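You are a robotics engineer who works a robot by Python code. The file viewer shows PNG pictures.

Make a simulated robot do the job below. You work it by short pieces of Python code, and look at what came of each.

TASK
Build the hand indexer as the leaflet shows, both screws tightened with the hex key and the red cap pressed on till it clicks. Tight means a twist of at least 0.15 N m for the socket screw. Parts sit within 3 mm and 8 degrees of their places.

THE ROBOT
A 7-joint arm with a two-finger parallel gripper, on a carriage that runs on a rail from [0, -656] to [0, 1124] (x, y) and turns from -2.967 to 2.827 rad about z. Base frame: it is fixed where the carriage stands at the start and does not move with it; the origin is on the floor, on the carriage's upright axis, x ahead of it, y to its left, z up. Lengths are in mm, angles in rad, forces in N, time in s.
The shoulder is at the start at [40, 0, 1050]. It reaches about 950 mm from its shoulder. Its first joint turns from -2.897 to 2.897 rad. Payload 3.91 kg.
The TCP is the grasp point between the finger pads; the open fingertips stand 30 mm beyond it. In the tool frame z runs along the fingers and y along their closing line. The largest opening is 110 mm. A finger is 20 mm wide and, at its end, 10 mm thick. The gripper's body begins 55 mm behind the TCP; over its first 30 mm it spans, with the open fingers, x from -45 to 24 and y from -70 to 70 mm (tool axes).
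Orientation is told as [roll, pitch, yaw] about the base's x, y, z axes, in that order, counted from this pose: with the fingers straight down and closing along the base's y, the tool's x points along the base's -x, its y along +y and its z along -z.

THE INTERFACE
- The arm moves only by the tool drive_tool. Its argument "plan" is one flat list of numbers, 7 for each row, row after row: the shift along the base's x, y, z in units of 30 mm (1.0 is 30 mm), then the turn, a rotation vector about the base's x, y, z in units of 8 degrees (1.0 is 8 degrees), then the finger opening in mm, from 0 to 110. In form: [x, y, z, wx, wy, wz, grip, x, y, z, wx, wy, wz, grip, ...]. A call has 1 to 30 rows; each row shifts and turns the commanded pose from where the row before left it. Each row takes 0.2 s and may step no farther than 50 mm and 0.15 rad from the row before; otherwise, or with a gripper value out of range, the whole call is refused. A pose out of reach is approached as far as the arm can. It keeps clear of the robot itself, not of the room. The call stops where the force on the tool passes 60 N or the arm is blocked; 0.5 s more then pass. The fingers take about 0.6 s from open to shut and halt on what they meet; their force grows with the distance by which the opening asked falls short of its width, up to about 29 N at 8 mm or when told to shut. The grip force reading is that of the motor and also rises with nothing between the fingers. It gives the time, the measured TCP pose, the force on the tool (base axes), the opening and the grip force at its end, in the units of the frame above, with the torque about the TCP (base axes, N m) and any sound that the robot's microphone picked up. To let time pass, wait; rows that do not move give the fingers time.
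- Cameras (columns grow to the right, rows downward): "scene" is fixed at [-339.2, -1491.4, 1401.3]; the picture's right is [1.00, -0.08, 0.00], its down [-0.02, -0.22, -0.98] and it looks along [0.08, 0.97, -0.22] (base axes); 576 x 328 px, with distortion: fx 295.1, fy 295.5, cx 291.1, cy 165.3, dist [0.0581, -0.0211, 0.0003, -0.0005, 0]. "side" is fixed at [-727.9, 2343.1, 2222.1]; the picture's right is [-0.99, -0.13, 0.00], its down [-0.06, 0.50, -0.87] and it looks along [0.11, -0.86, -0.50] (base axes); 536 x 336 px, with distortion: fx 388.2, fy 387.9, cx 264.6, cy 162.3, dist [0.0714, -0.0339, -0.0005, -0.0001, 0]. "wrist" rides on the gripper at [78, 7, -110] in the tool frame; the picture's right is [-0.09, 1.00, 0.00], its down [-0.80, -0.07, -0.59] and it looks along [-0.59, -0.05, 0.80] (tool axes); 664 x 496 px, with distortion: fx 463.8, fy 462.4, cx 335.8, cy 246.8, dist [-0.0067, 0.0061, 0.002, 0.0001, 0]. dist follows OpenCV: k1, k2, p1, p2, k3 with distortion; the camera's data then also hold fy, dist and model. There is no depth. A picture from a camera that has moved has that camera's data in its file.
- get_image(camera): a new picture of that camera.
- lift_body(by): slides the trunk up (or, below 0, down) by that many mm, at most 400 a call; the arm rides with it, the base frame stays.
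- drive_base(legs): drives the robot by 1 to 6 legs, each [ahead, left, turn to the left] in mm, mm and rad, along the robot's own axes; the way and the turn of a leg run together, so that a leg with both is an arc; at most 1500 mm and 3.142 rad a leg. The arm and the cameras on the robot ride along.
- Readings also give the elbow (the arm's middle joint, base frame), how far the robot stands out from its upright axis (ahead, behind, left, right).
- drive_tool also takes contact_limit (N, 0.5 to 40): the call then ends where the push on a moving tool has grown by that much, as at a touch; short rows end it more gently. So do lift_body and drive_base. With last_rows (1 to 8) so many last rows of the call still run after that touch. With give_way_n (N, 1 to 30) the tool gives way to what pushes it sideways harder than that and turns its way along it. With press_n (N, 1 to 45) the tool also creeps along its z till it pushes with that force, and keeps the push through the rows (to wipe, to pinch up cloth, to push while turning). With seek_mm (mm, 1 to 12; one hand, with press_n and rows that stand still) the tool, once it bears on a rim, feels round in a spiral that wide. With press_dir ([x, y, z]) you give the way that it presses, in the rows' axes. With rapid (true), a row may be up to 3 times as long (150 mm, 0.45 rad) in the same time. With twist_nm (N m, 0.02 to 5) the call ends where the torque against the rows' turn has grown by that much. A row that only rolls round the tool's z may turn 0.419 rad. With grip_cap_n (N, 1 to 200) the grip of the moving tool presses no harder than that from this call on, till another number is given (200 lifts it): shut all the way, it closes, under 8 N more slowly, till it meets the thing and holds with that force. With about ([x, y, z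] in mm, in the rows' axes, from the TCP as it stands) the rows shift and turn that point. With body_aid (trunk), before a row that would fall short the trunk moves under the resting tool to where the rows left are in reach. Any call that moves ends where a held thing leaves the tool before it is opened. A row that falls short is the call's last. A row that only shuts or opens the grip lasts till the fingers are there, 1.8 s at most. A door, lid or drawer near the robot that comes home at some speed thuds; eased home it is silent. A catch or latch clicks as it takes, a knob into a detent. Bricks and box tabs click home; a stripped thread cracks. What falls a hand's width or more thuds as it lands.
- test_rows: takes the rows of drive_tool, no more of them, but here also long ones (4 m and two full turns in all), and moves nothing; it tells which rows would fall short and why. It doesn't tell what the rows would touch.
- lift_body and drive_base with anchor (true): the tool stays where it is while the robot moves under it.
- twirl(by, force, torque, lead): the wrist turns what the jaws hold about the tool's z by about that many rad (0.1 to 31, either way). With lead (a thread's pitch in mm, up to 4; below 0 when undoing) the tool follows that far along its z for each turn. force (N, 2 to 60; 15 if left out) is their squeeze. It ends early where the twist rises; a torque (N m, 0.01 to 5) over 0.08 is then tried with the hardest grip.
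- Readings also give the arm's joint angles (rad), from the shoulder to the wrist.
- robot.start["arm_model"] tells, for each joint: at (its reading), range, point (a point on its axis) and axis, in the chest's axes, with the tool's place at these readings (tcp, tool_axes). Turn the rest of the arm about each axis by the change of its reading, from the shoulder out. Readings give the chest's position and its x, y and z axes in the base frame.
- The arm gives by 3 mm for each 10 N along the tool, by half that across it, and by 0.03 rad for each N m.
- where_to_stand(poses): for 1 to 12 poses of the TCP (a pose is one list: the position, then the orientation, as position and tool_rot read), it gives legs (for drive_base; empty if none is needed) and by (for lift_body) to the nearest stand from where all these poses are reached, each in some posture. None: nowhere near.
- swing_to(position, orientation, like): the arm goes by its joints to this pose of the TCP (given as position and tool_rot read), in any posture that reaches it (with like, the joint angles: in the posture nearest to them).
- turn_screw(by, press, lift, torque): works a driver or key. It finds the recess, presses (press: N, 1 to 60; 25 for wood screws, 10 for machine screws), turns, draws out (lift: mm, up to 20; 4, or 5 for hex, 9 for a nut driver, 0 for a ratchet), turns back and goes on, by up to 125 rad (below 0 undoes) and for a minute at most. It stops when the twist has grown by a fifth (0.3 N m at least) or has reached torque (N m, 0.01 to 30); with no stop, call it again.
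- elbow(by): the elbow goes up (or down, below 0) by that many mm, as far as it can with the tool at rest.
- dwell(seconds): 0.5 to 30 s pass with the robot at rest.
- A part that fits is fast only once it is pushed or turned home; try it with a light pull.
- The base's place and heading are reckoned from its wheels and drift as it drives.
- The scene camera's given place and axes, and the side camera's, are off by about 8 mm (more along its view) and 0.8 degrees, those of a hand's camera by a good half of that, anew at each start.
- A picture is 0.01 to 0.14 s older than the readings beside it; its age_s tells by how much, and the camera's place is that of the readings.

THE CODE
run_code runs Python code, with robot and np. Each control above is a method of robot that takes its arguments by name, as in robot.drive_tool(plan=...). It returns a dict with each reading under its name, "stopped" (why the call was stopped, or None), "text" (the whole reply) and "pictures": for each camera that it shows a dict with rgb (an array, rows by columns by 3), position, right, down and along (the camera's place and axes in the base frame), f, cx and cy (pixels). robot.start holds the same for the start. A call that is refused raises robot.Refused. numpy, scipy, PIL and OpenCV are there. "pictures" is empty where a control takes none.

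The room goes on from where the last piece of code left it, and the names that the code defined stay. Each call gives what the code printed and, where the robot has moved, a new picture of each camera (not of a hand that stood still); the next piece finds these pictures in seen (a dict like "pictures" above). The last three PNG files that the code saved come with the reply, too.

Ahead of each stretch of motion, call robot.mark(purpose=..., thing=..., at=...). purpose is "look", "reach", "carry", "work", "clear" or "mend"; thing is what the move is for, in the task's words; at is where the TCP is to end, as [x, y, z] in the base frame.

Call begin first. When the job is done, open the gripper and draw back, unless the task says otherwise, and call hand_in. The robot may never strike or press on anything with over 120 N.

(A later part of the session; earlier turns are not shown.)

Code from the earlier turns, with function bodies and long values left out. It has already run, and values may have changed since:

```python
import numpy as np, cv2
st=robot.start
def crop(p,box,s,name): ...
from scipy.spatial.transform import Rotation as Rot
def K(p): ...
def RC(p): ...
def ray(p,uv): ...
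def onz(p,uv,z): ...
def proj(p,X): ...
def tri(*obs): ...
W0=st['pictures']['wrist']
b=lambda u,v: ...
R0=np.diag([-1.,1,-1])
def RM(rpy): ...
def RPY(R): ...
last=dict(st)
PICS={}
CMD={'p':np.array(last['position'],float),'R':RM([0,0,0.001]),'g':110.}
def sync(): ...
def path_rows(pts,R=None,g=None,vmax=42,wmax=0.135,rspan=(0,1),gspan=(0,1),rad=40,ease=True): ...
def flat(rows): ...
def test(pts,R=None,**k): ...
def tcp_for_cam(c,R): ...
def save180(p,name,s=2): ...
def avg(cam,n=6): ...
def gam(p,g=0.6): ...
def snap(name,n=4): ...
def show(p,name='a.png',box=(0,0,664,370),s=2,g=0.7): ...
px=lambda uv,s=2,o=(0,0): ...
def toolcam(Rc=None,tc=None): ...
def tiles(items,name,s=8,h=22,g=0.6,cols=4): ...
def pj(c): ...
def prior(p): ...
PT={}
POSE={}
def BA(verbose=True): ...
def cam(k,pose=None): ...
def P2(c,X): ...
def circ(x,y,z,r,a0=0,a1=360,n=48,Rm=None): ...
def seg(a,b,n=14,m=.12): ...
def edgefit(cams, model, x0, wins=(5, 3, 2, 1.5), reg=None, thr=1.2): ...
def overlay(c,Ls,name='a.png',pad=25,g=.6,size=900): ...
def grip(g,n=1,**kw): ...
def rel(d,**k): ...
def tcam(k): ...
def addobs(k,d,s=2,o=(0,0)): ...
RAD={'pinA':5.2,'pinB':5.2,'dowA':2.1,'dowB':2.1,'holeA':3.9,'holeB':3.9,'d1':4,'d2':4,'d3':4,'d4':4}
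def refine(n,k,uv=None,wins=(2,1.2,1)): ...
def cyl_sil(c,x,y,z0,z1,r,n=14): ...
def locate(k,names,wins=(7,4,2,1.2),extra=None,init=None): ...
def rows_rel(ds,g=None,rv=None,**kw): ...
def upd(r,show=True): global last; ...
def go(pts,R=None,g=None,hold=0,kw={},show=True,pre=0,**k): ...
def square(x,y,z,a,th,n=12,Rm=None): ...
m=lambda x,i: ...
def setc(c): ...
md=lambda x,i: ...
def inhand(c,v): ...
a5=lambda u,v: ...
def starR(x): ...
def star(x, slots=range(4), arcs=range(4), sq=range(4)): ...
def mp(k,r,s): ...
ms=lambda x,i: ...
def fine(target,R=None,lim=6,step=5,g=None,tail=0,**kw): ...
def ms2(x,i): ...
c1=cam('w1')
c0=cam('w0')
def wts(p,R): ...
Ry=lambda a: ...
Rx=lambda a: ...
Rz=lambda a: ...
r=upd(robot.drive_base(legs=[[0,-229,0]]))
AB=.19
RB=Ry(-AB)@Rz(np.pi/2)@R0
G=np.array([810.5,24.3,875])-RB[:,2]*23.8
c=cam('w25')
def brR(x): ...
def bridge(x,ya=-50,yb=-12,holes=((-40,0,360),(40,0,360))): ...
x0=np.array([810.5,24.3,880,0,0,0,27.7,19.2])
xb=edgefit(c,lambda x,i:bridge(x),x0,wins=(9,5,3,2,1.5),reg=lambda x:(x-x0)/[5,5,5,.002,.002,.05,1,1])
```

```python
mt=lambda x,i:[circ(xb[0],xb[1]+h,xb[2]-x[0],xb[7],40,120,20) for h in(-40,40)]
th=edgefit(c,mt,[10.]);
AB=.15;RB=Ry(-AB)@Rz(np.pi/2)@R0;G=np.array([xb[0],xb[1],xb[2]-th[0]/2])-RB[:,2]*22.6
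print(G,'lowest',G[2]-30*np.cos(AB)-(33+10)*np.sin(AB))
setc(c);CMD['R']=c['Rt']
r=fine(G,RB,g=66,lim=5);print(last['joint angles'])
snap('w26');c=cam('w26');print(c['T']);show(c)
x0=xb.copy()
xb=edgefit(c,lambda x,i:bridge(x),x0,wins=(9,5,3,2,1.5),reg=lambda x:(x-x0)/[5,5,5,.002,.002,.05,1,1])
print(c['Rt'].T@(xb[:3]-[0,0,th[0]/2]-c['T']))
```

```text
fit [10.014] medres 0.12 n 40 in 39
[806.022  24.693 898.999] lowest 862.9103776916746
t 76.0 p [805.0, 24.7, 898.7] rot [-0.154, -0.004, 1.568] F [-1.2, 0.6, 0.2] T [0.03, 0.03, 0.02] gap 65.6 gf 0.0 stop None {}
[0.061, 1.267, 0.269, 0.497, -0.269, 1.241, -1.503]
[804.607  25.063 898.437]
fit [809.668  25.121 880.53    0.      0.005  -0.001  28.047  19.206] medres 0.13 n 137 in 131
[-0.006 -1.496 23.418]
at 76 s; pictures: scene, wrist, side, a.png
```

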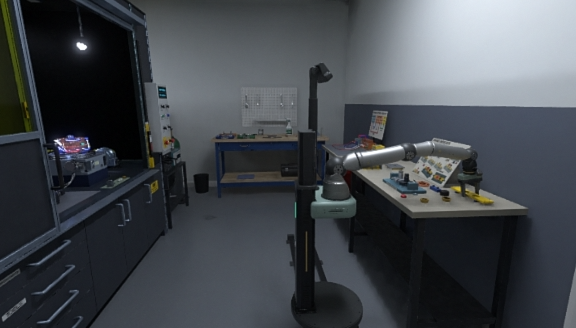

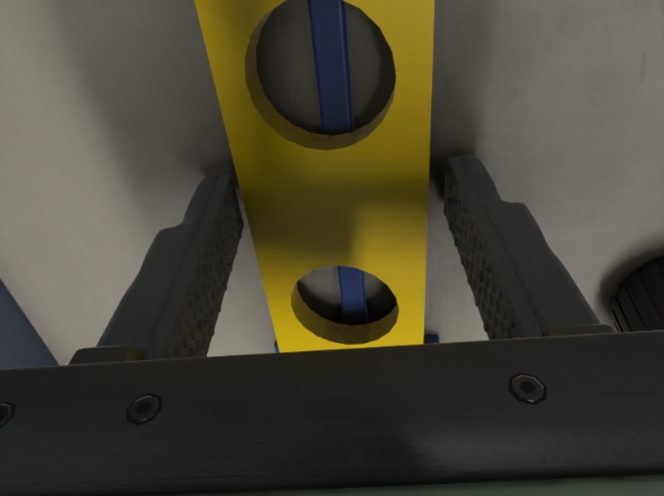

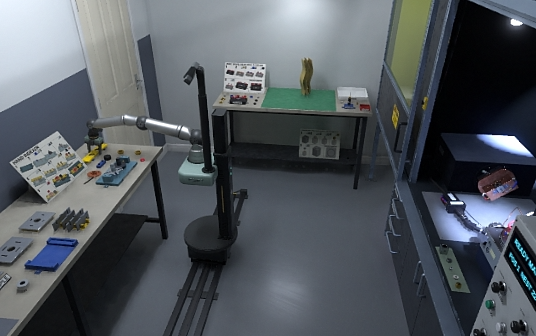

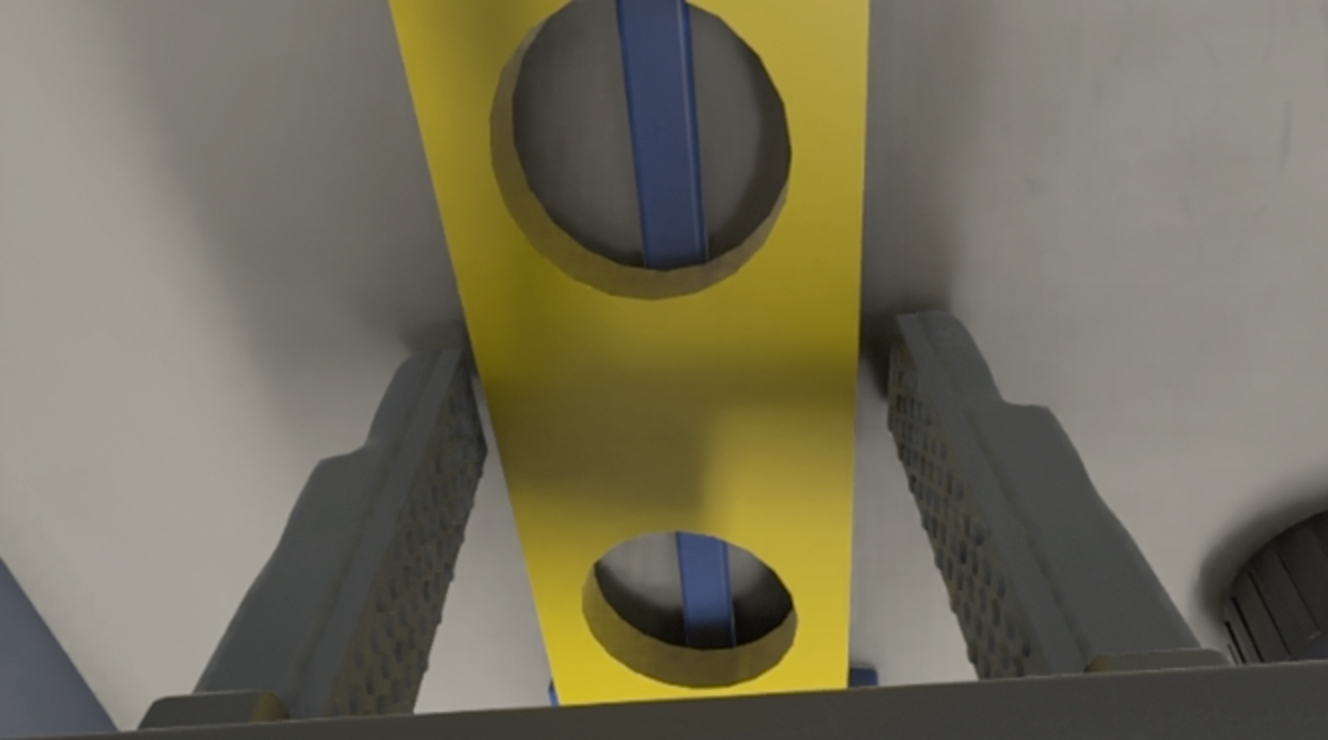

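```python
setc(c)
r=upd(robot.drive_tool(plan=flat([[1.2/30,0,-.4/30,0,0,0,66],[0]*6+[0],[0]*6+[0]])));CMD['g']=0
robot.mark(purpose='carry',thing='yellow bridge',at=[527,254,948])
go(CMD['p']+[-8,0,25],vmax=9)
snap('w27');c=cam('w27');print(c['T']);show(c)
x0=xb.copy();x0[:3]+=c['T']-cam('w26')['T']-[1.3,0,0]
xb2=edgefit(c,lambda x,i:bridge(x),x0,wins=(9,5,3,2,1.5),reg=lambda x:(x-x0)/[5,5,5,.1,.1,.05,.02,.02]);overlay(c,bridge(xb2),'b.png')
print(c['Rt'].T@(xb2[:3]-[0,0,5]-c['T']))
```

```text
t 76.9 p [807.4, 23.8, 900.0] rot [-0.156, -0.004, 1.568] F [-2.8, 0.1, 1.6] T [-0.01, -0.15, 0.01] gap 56.4 gf 28.5 stop None {'mean force': [-0.82, 0.02, 2.1]}
t 77.9 p [798.4, 22.3, 922.2] rot [-0.152, -0.003, 1.569] F [-0.5, -0.4, -2.6] T [0.0, 0.02, -0.01] gap 56.4 gf 29.6 stop None {}
[798.314  23.544 922.305]
fit [801.948  23.926 903.986   0.002   0.012   0.001  28.032  19.198] medres 0.13 n 137 in 128
[-0.298 -0.09  23.601]
at 78 s; pictures: scene, wrist, side, a.png, b.png
```

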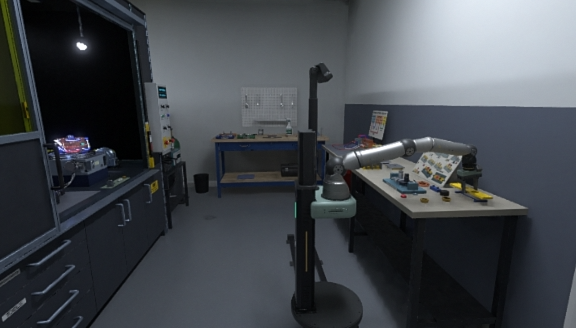

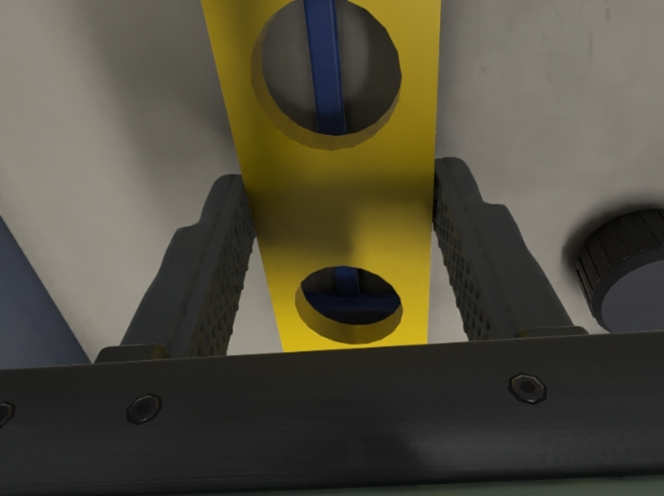

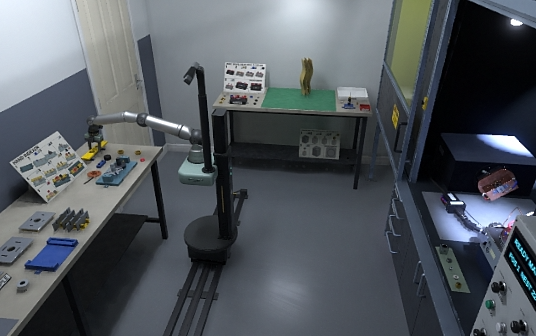

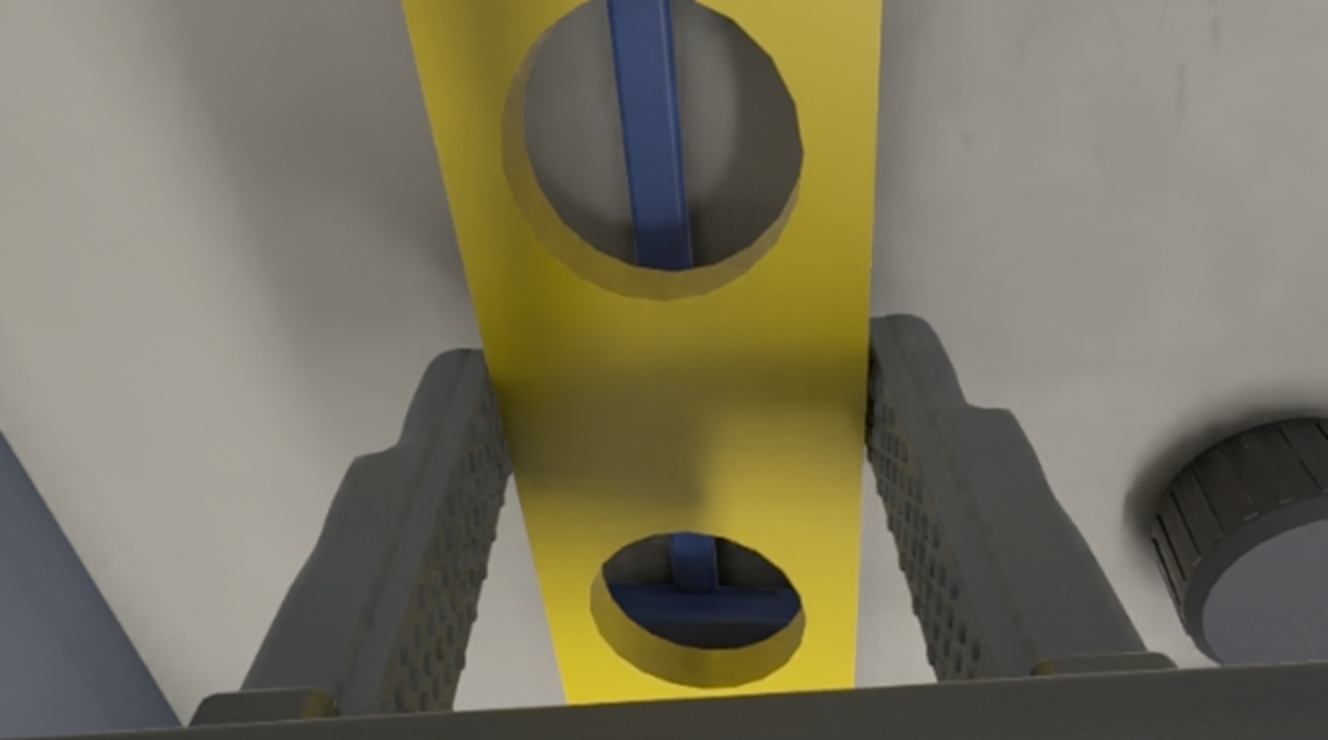

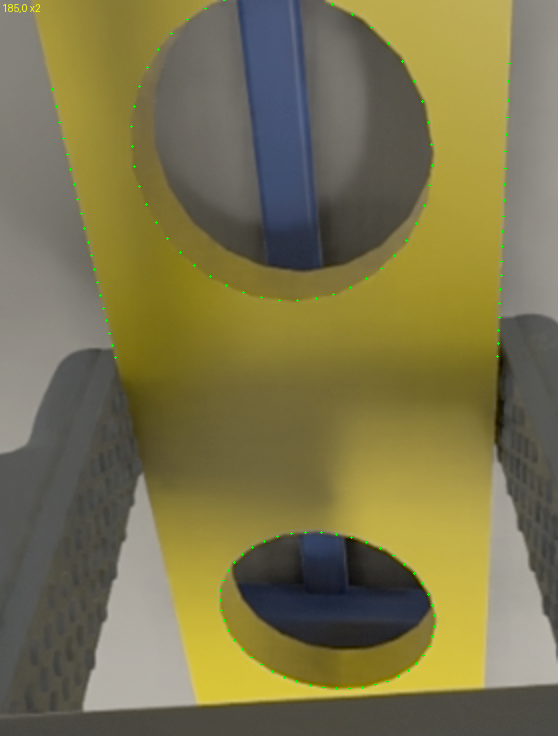

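```python
go([[765,24.5,985],[640,24.5,1005],[527,24.5,1005]],rad=[50,50],vmax=34)
r=upd(robot.drive_base(legs=[[0,229.5,0]]));print(r['robot x, y, heading'],r['chest position']);CMD['p']=np.array(last['position'],float)
snap('w28');c=cam('w28');print(c['T']);show(c)
c27=cam('w27');BH=(c27['Rt'].T@(xb2[:3]-c27['T']),c27['Rt'].T@brR(xb2))
def fitbridge(c,model=bridge,wins=(4,2,1.5)):
    x0=np.r_[c['T']+c['Rt']@BH[0],Rot.from_matrix(c['Rt']@BH[1]).as_rotvec(),28.04,19.2]
    x=edgefit(c,lambda x,i:model(x),x0,wins=wins,reg=lambda x:(x-x0)/[5,5,5,.1,.1,.05,.02,.02]);print('moved in hand',x-x0);return x
xb3=fitbridge(c)
c23=cam('w23');xS=np.r_[inhand(c23,[-.15,-.2,-64.3]),0,0,.003,5.62,42.9,50.6,19.5];xS[2]-=.8;print(xS)
overlay(c,star(xS)+[circ(*PT['pinA'][:2],904.8,41.74)]+square(*PT['pinA'][:2],954.3,20,0.005),'b.png')
```

```text
t 80.5 p [525.7, 25.8, 1004.6] rot [-0.152, -0.003, 1.569] F [0.3, -0.7, -3.2] T [-0.02, -0.01, -0.01] gap 56.4 gf 29.1 stop None {}
t 82.3 p [527.8, 254.5, 1004.4] rot [-0.15, -0.002, 1.571] F [-0.5, 0.5, -2.8] T [0.01, 0.0, 0.01] gap 56.4 gf 28.6 stop None {}
[-2.6, 254.4, 0.003] [0.1, 253.1, 1050.3]
[ 527.488  255.43  1003.813]
fit [531.112 255.841 985.419   0.      0.012   0.002  28.037  19.206] medres 0.14 n 136 in 131
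moved in hand [ 0.004  0.046 -0.072 -0.    -0.    -0.    -0.003  0.006]
[530.686 294.161 905.165   0.      0.      0.003   5.62   42.9    50.6
  19.5  ]
at 82 s; pictures: scene, wrist, side, a.png, b.png
```

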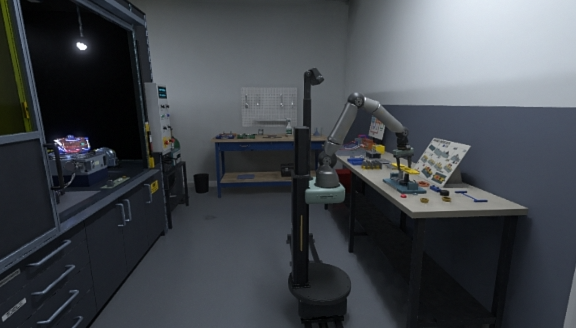

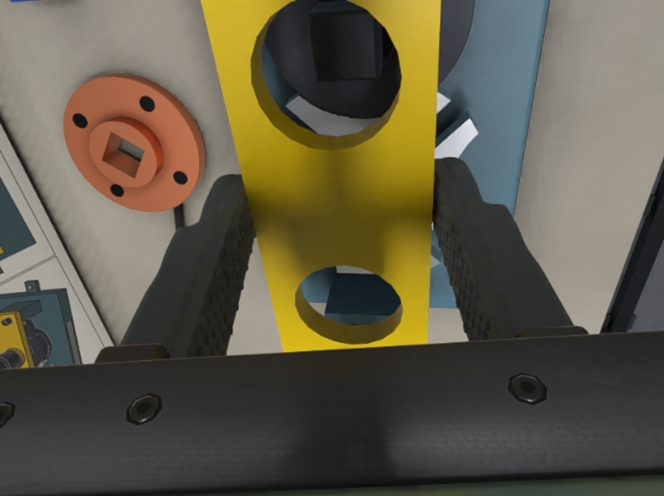

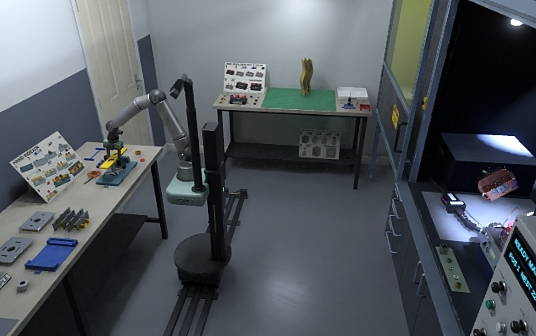

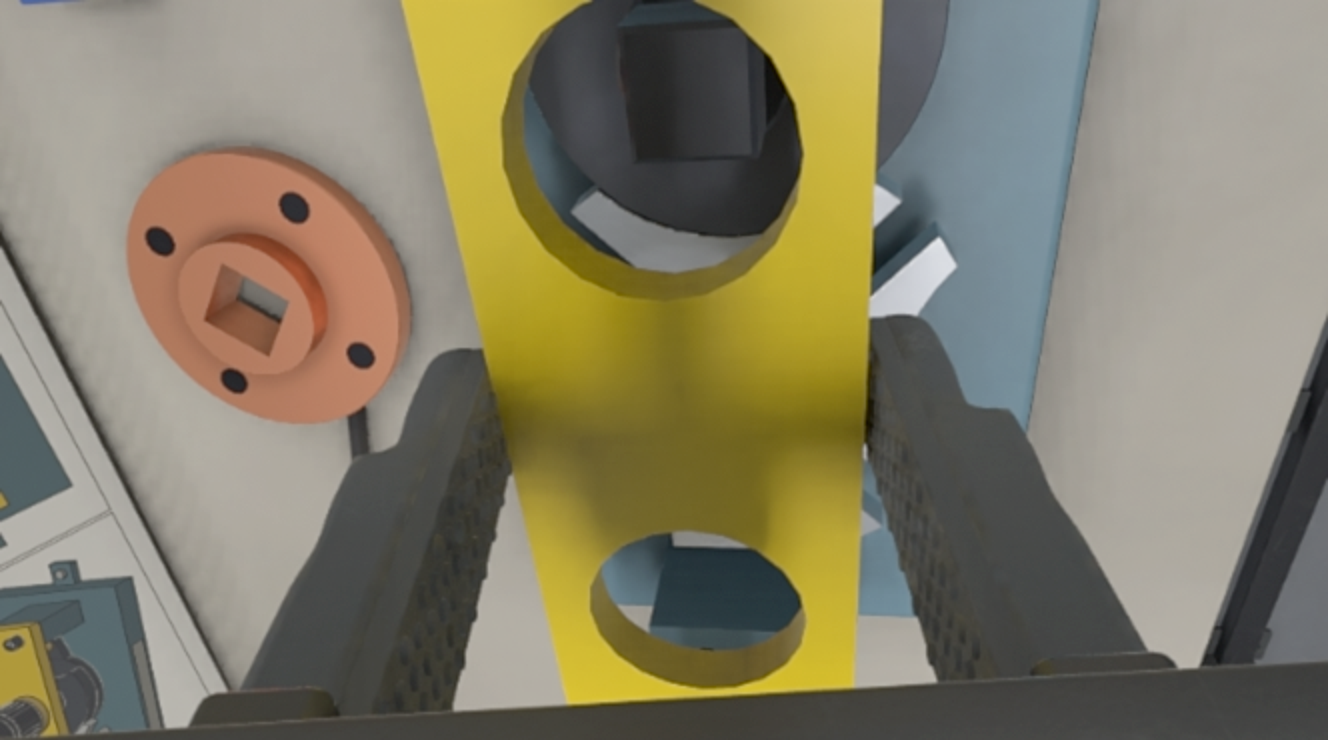

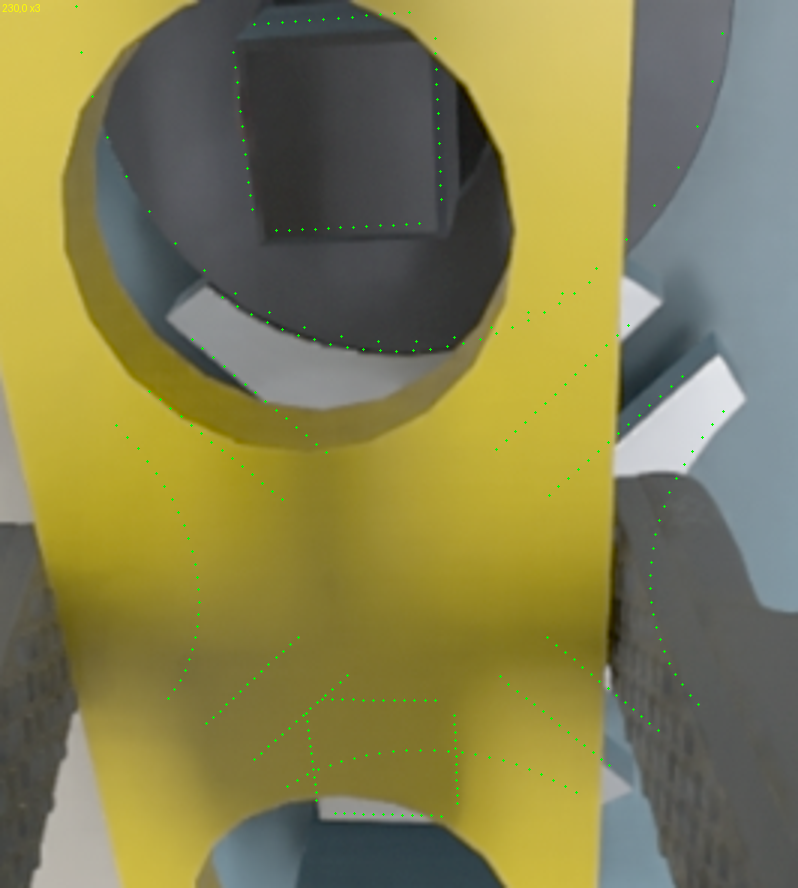

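```python
RAD.update(d1=4.2,d2=4.2,d3=4.2,d4=4.2)
def locate2(k,Ls,free=None,f0=(),wins=(6,4,2,1.2),sp=1.5,sr=.15,init=None):
    t0,Rr=prior(PICS[k]);c0=cam(k,(t0,Rr))
    def mv(x,L):
        R=Rot.from_rotvec(x[3:6]*.01).as_matrix();return (L-t0-x[:3])@R+t0
    al=lambda x:Ls+(free(x[6:]) if free else [])
    x=edgefit(c0,lambda x,i:[mv(x,L) for L in al(x)],np.r_[np.zeros(3) if init is None else init-t0,0,0,0,f0],wins=wins,reg=lambda x:3*x[:6]/[sp,sp,.8,sr,sr,.3])
    POSE[k]=(t0+x[:3],Rot.from_rotvec(x[3:6]*.01).as_matrix()@Rr)
    print(k,'T',POSE[k][0],'rpy',RPY(POSE[k][1]).round(4).tolist());return cam(k),al(x)
A=PT['pinA']
SL=star(xS,(2,3),(2,),())
Ls=[circ(*PT[n],4.2,n=20) for n in('d1','d2','d3','d4')]+[circ(A[0],A[1],904.8,41.74,150,200,16),circ(A[0],A[1],904.8,41.74,12,48,14)]+[SL[0][-5:],SL[3][-6:],SL[4][-5:] if SL[4][-1][1]<294 else SL[4][:5]]
c,LL=locate2('w28',Ls,free=lambda f:[seg([f[0],210,877],[f[0],310,877],40,0)],f0=[456]);overlay(c,LL+square(*A[:2],954.3,20,0.005)+star(xS,(),()),'b.png',size=1400)
xb3=fitbridge(c);print(xb3[3:6].round(4).tolist())
```

```text
fit [ -0.114  -0.928  -0.41    0.01   -0.515   0.098 455.308] medres 0.23 n 158 in 124
w28 T [ 527.374  254.502 1003.403] rpy [-0.1551, -0.0028, 1.5719]
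fit [531.092 254.919 985.028   0.      0.007   0.003  28.037  19.206] medres 0.14 n 136 in 131
moved in hand [ 0.005  0.046 -0.072 -0.    -0.    -0.    -0.003  0.006]
[0.0005, 0.0073, 0.0027]
at 82 s; pictures: b.png
```

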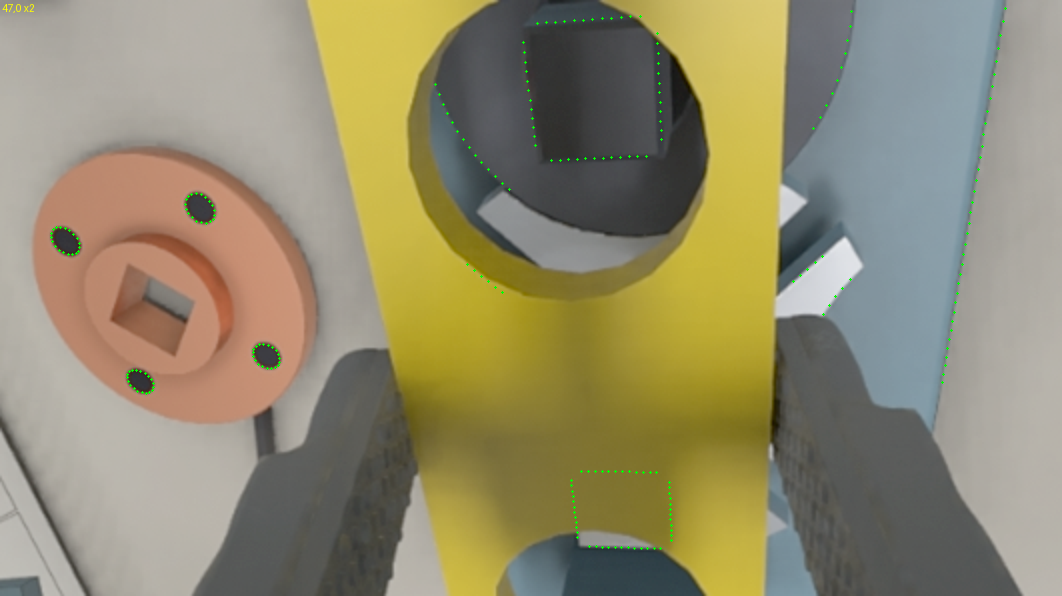

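```python
setc(c);CMD['R']=c['Rt']
CEN=np.array([530.55,254.22])
dR=Rot.from_rotvec([0,-.006,-.002]).as_matrix()
fine(np.r_[CEN,942]-dR@(xb3[:3]-c['T']),dR@c['Rt'],lim=4)
snap('w29');c=cam('w29');print(c['T']);show(c,g=.6)
overlay(c,Ls+square(*A[:2],954.3,20,0.005)+star(xS,(),()),'b.png',size=1400)
```

```text
t 85.1 p [525.8, 253.3, 960.5] rot [-0.157, -0.003, 1.572] F [-0.8, 0.0, -3.4] T [-0.01, -0.01, -0.01] gap 56.4 gf 28.7 stop None {}
[525.32  253.271 960.544]
at 85 s; pictures: scene, wrist, side, a.png, b.png
```

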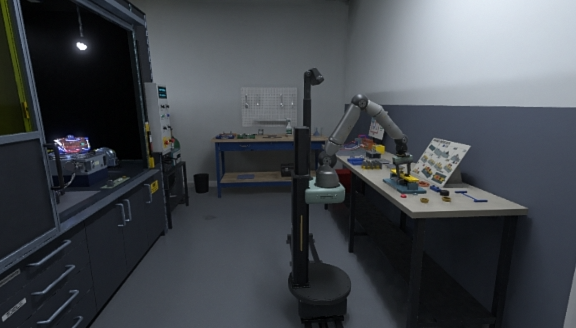

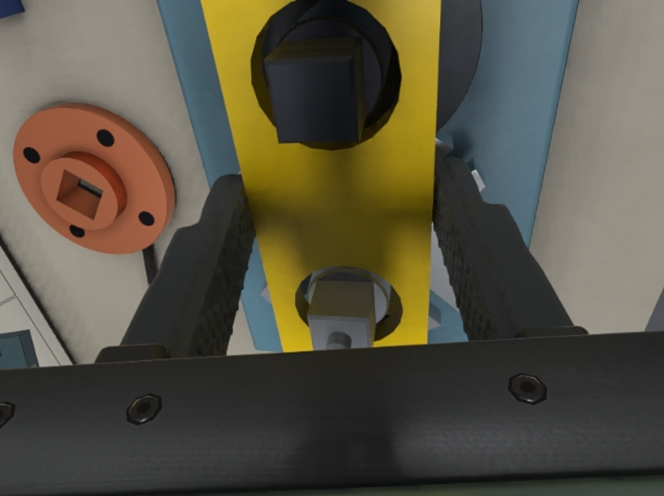

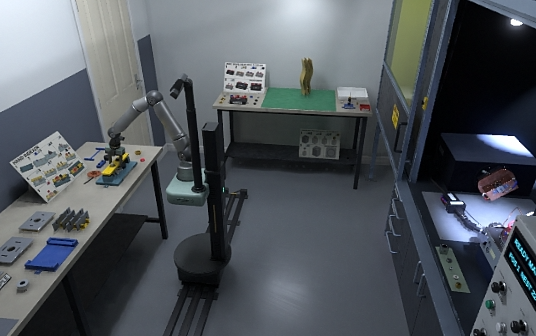

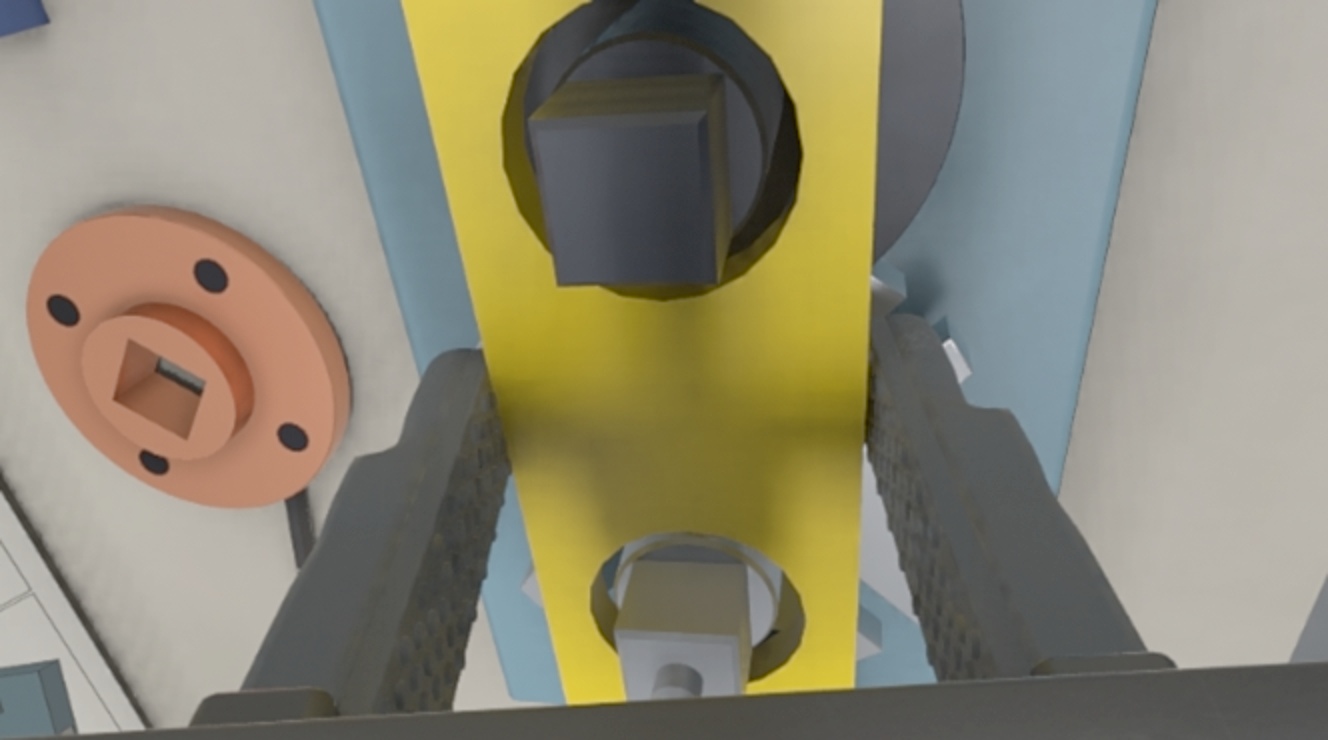

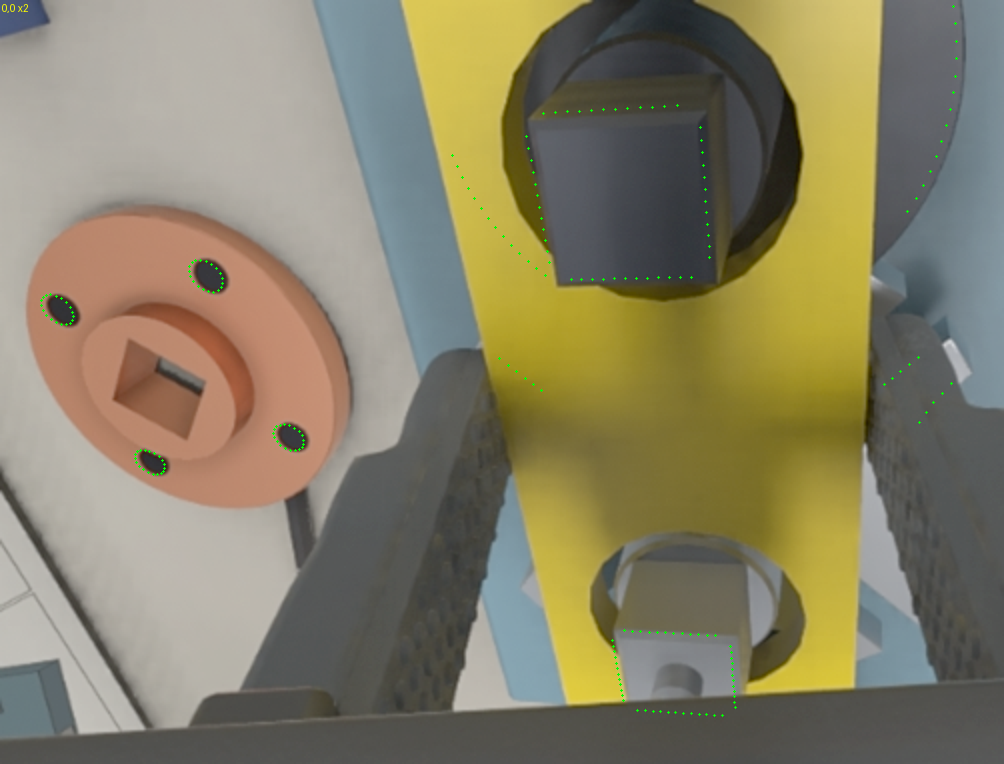

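```python
def plate_edges(c,hw,ya=(205,205),yb=(275,310),rr=2.5):
    o=[]
    for s,a_,b_ in zip((1,-1),ya,yb):
        q=np.array([530.55+s*(hw-rr),878.7-rr]);d=q-c['position'][[0,2]];d/=np.linalg.norm(d);n=np.array([-d[1],d[0]]);n*=np.sign(n[0]*s);q=q+rr*n
        o.append(seg([q[0],a_,q[1]],[q[0],b_,q[1]],30,0))
    return o
B=PT['pinB']
def loc_br(k):
    c=cam(k)
    Ls=[circ(*PT[n],4.2,n=12) for n in('d1','d2','d3')]+[circ(A[0],A[1],904.8,41.74,140,205,20)]
    fr=lambda f:plate_edges(c,f[0])+[circ(A[0],A[1],937,f[1],185,290,20),circ(B[0],B[1],937,f[2],200,320,20)]+square(A[0],A[1],953.8,20.4,0.005+f[3])[:1]+square(A[0],A[1],953.8,20.4,0.005+f[3])[3:]
    c,LL=locate2(k,Ls,free=fr,f0=[75,14.3,14.3,0],wins=(5,3,1.5,1.2));overlay(c,LL,'b.png',size=1400);return c
c=loc_br('w29')
brm=lambda x:bridge(x,-58,-8,((-40,130,350),(40,150,390)))+bridge(x,20,62,())
xb4=fitbridge(c,brm);print(xb4[3:6].round(4).tolist())
c_,LL=locate2('w29',[circ(*PT[n],4.2,n=20) for n in('d1','d2','d3')]+[circ(A[0],A[1],904.8,41.74,140,205,20)],free=lambda f:plate_edges(c,f[0]),f0=[75]);xb5=fitbridge(c_,brm);print(xb5[3:6].round(4).tolist())
```

```text
fit [ 0.821 -0.283 -1.43   0.12  -0.707  0.091 74.564 14.134 17.26   0.   ] medres 0.18 n 174 in 153
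w29 T [526.141 252.989 959.114] rpy [-0.1644, -0.0035, 1.5735]
fit [530.034 253.447 940.634   0.001  -0.008   0.004  28.059  19.201] medres 0.13 n 169 in 163
moved in hand [ 0.009  0.067 -0.212 -0.    -0.007 -0.     0.019  0.001]
[0.0014, -0.0083, 0.0043]
fit [ 0.943 -0.022 -1.239 -0.001 -0.59   0.068 74.652] medres 0.14 n 140 in 123
w29 T [526.264 253.249 959.304] rpy [-0.1633, -0.0023, 1.5733]
fit [530.135 253.684 940.82    0.     -0.007   0.004  28.059  19.201] medres 0.13 n 169 in 163
moved in hand [ 0.009  0.067 -0.212 -0.    -0.007 -0.     0.019  0.001]
[0.0002, -0.0071, 0.0041]
at 85 s; pictures: b.png
```

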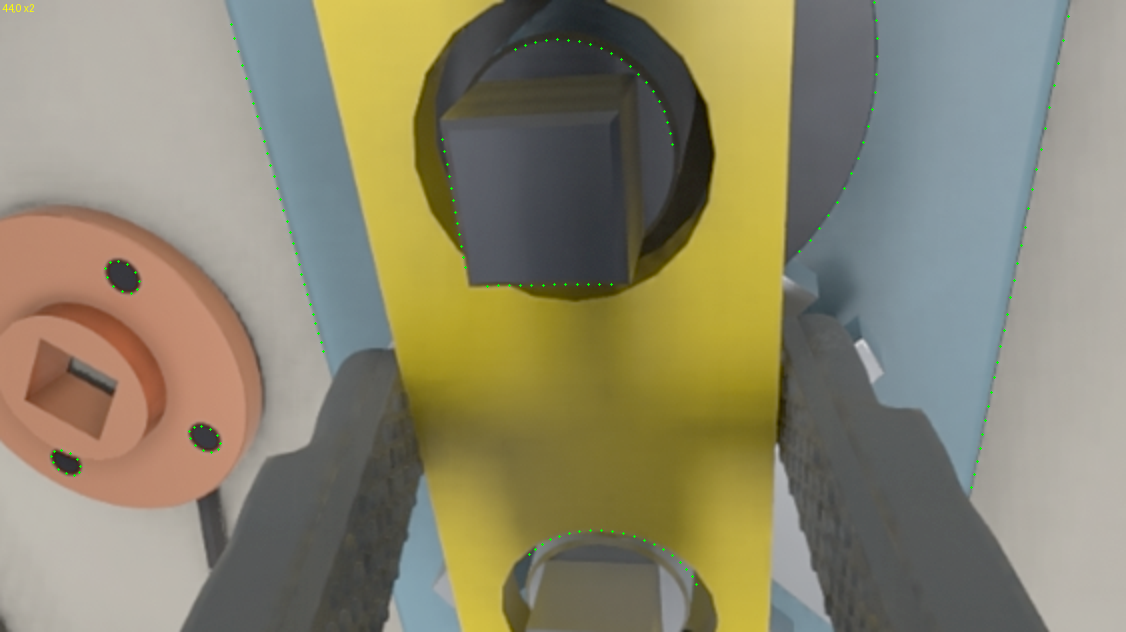

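```python
setc(c);CMD['R']=c['Rt']
rows_rel([[.25,.3,0,0,0.002,-.002]]*2+[[0,0,-1]]*4+[[0,0,-1.5]]*7,contact_limit=6)
snap('w30');c=loc_br('w30');show(c,g=.6);xb4=fitbridge(c,brm);print(xb4[3:6].round(4).tolist())
```

```text
t 88.4 p [527.9, 254.6, 949.9] rot [-0.151, -0.001, 1.568] F [-1.2, -0.2, -2.4] T [-0.1, -0.02, 0.09] gap 56.4 gf 28.8 stop stopped in row 13: the force on the tool changed by as much as was asked; the commanded pose now lies on the row's line, as far along as the tool got {}
fit [-0.198 -1.004 -1.5    0.289 -0.561  0.045 74.53  15.119 15.649 -0.002] medres 0.20 n 178 in 157
w30 T [527.247 253.34  948.133] rpy [-0.1574, -0.0049, 1.5691]
fit [531.016 253.779 929.714   0.003   0.001  -0.     28.048  19.195] medres 0.13 n 170 in 165
moved in hand [ 0.014  0.039 -0.125  0.001 -0.005 -0.     0.008 -0.005]
[0.0035, 0.0007, -0.0002]
at 88 s; pictures: scene, wrist, side, b.png, a.png
```

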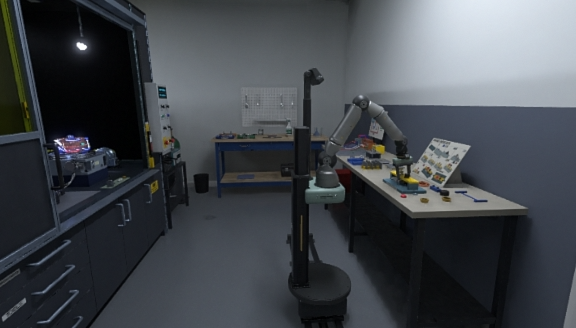

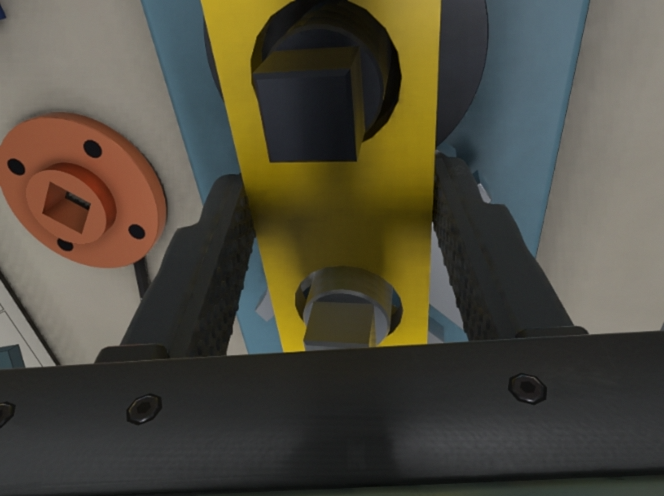

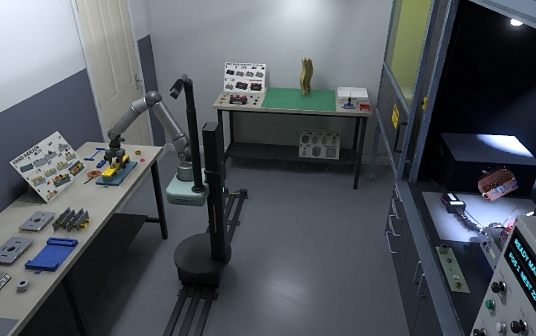

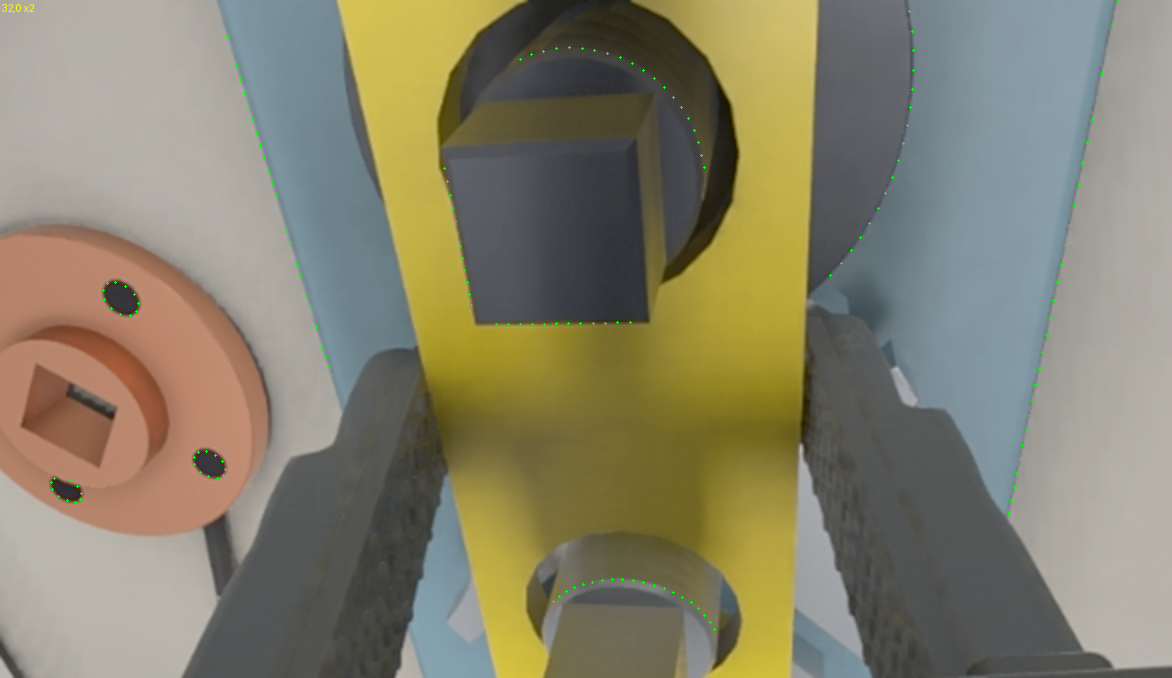

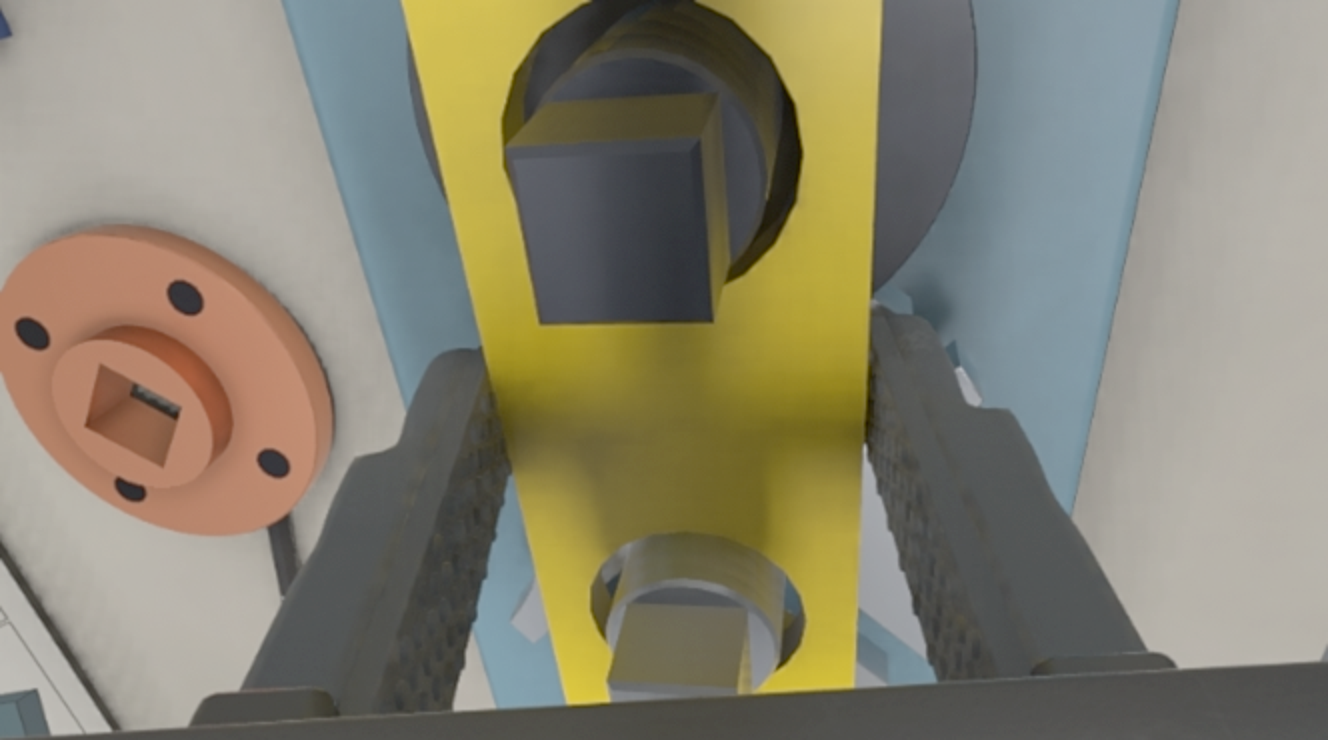

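```python
sync();CMD['R']=RB
robot.mark(purpose='clear',thing='yellow bridge',at=[521,254,1005])
grip(70)
robot.mark(purpose='reach',thing='socket screw',at=[690,142,909])
go([CMD['p']+[-3,0,85],[689.6,142.2,1015],[689.6,142.2,932]],R0,g=30,gspan=(.3,1),rspan=(.2,.88),rad=[25,40],vmax=38,wmax=.148)
snap('w31');c=cam('w31');print(c['T']);show(c,g=.6)
```

```text
t 89.3 p [528.0, 254.6, 949.9] rot [-0.151, -0.001, 1.568] F [0.0, -0.4, 0.3] T [-0.03, 0.01, -0.02] gap 70.4 gf 0.0 stop None {'mean force': [-0.22, 0.08, -0.38]}
t 93.5 p [688.0, 142.7, 931.9] rot [-0.002, 0.001, -0.001] F [0.2, 0.7, 0.2] T [-0.02, 0.0, 0.0] gap 30.2 gf 0.1 stop None {}
[687.759 143.112 931.972]
at 94 s; pictures: scene, wrist, side, a.png
```

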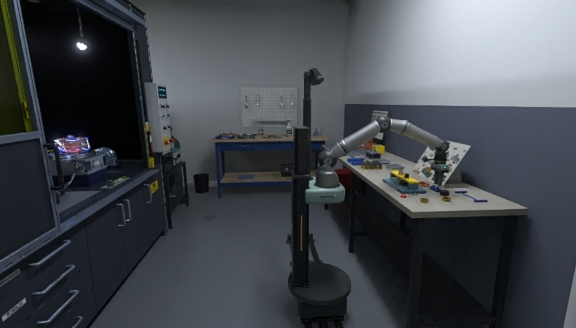

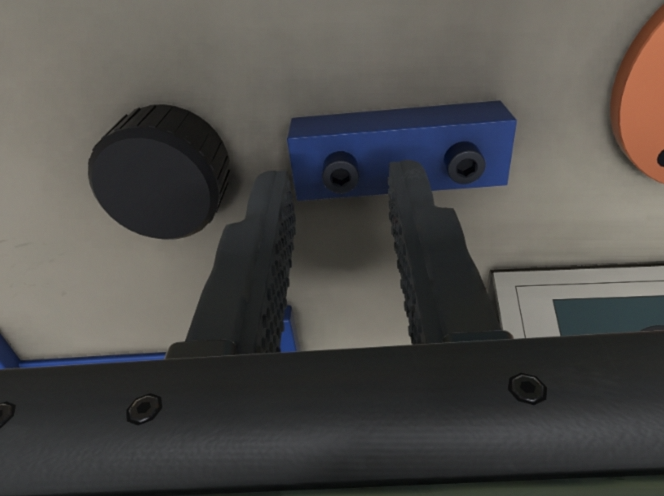

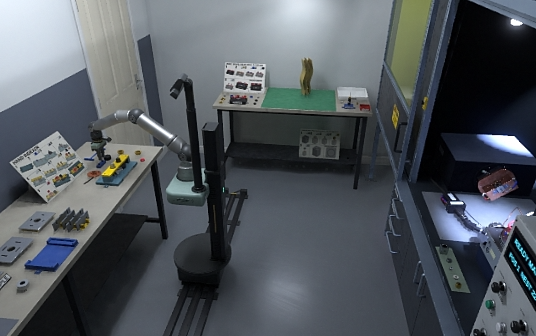

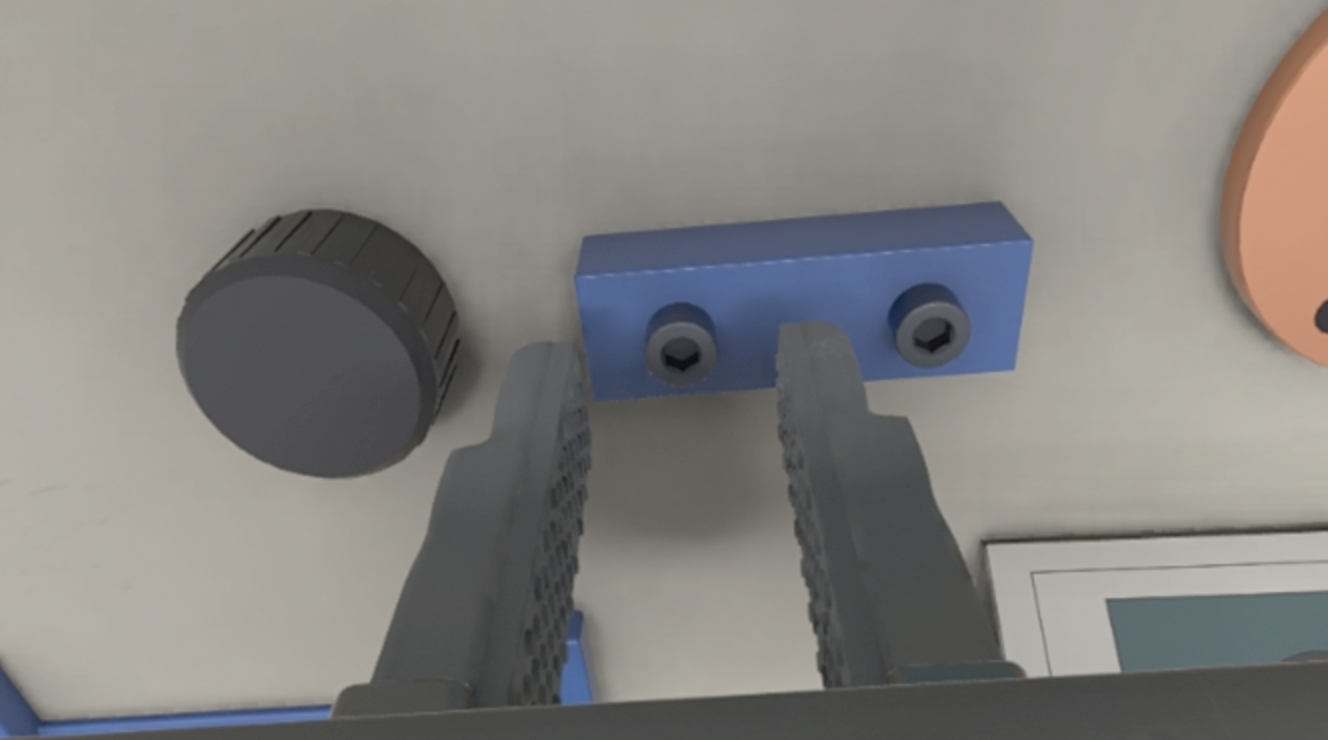

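```python
def hexa(x,y,z,af,th,n=6,Rm=None):
    P=[np.array([np.cos(th+k*np.pi/3),np.sin(th+k*np.pi/3),0])*af/3**.5 for k in range(6)]
    P=[np.array([x,y,z])+(q if Rm is None else Rm@q) for q in P]
    return [seg(P[k],P[(k+1)%6],n,.2) for k in range(6)]
q1=onz(c,px((681,355)),886);q2=onz(c,px((933,335)),886);print(q1,q2)
# x,y,z,r,h,af,th1,th2,dx2,dy2
m=lambda x,i:sum([[circ(X,Y,x[2],x[3],n=30),circ(X,Y,x[2]-x[4],x[3],130,250,14)]+hexa(X,Y,x[2],x[5],t) for X,Y,t in((x[0],x[1],x[6]),(x[0]+x[8],x[1]+x[9],x[7]))],[])
xsc=edgefit(c,m,[q1[0],q1[1],886,6.5,8,6.2,0,0,0,44],wins=(2,1.5,1),reg=lambda x:[(x[9]-44)/.1,(x[2]-886)/1]);overlay(c,m(xsc,0),'a.png',size=1400,pad=10)
q=onz(c,px((305,370)),884)
mk=lambda x,i:[circ(x[0],x[1],x[2],x[3],-130,60),circ(x[0],x[1],x[2]+x[4],x[5],60,220,30),circ(x[0],x[1],860,x[3]+.3,90,200,24)]
xk=edgefit(c,mk,[q[0],q[1],882,22,2,20],wins=(4,2,1.5,1),reg=lambda x:[(x[4]+x[5]-x[3])/.2]);overlay(c,mk(xk,0),'b.png')
```

```text
[690.467 142.93  886.   ] [690.403 187.078 886.   ]
fit [689.766 142.912 886.885   6.322   7.542   6.416  -0.016  -0.047   0.1
  44.021] medres 0.32 n 161 in 121
fit [690.817  73.933 881.84   23.514   3.105  20.973] medres 0.13 n 102 in 96
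at 94 s; pictures: a.png, b.png
```

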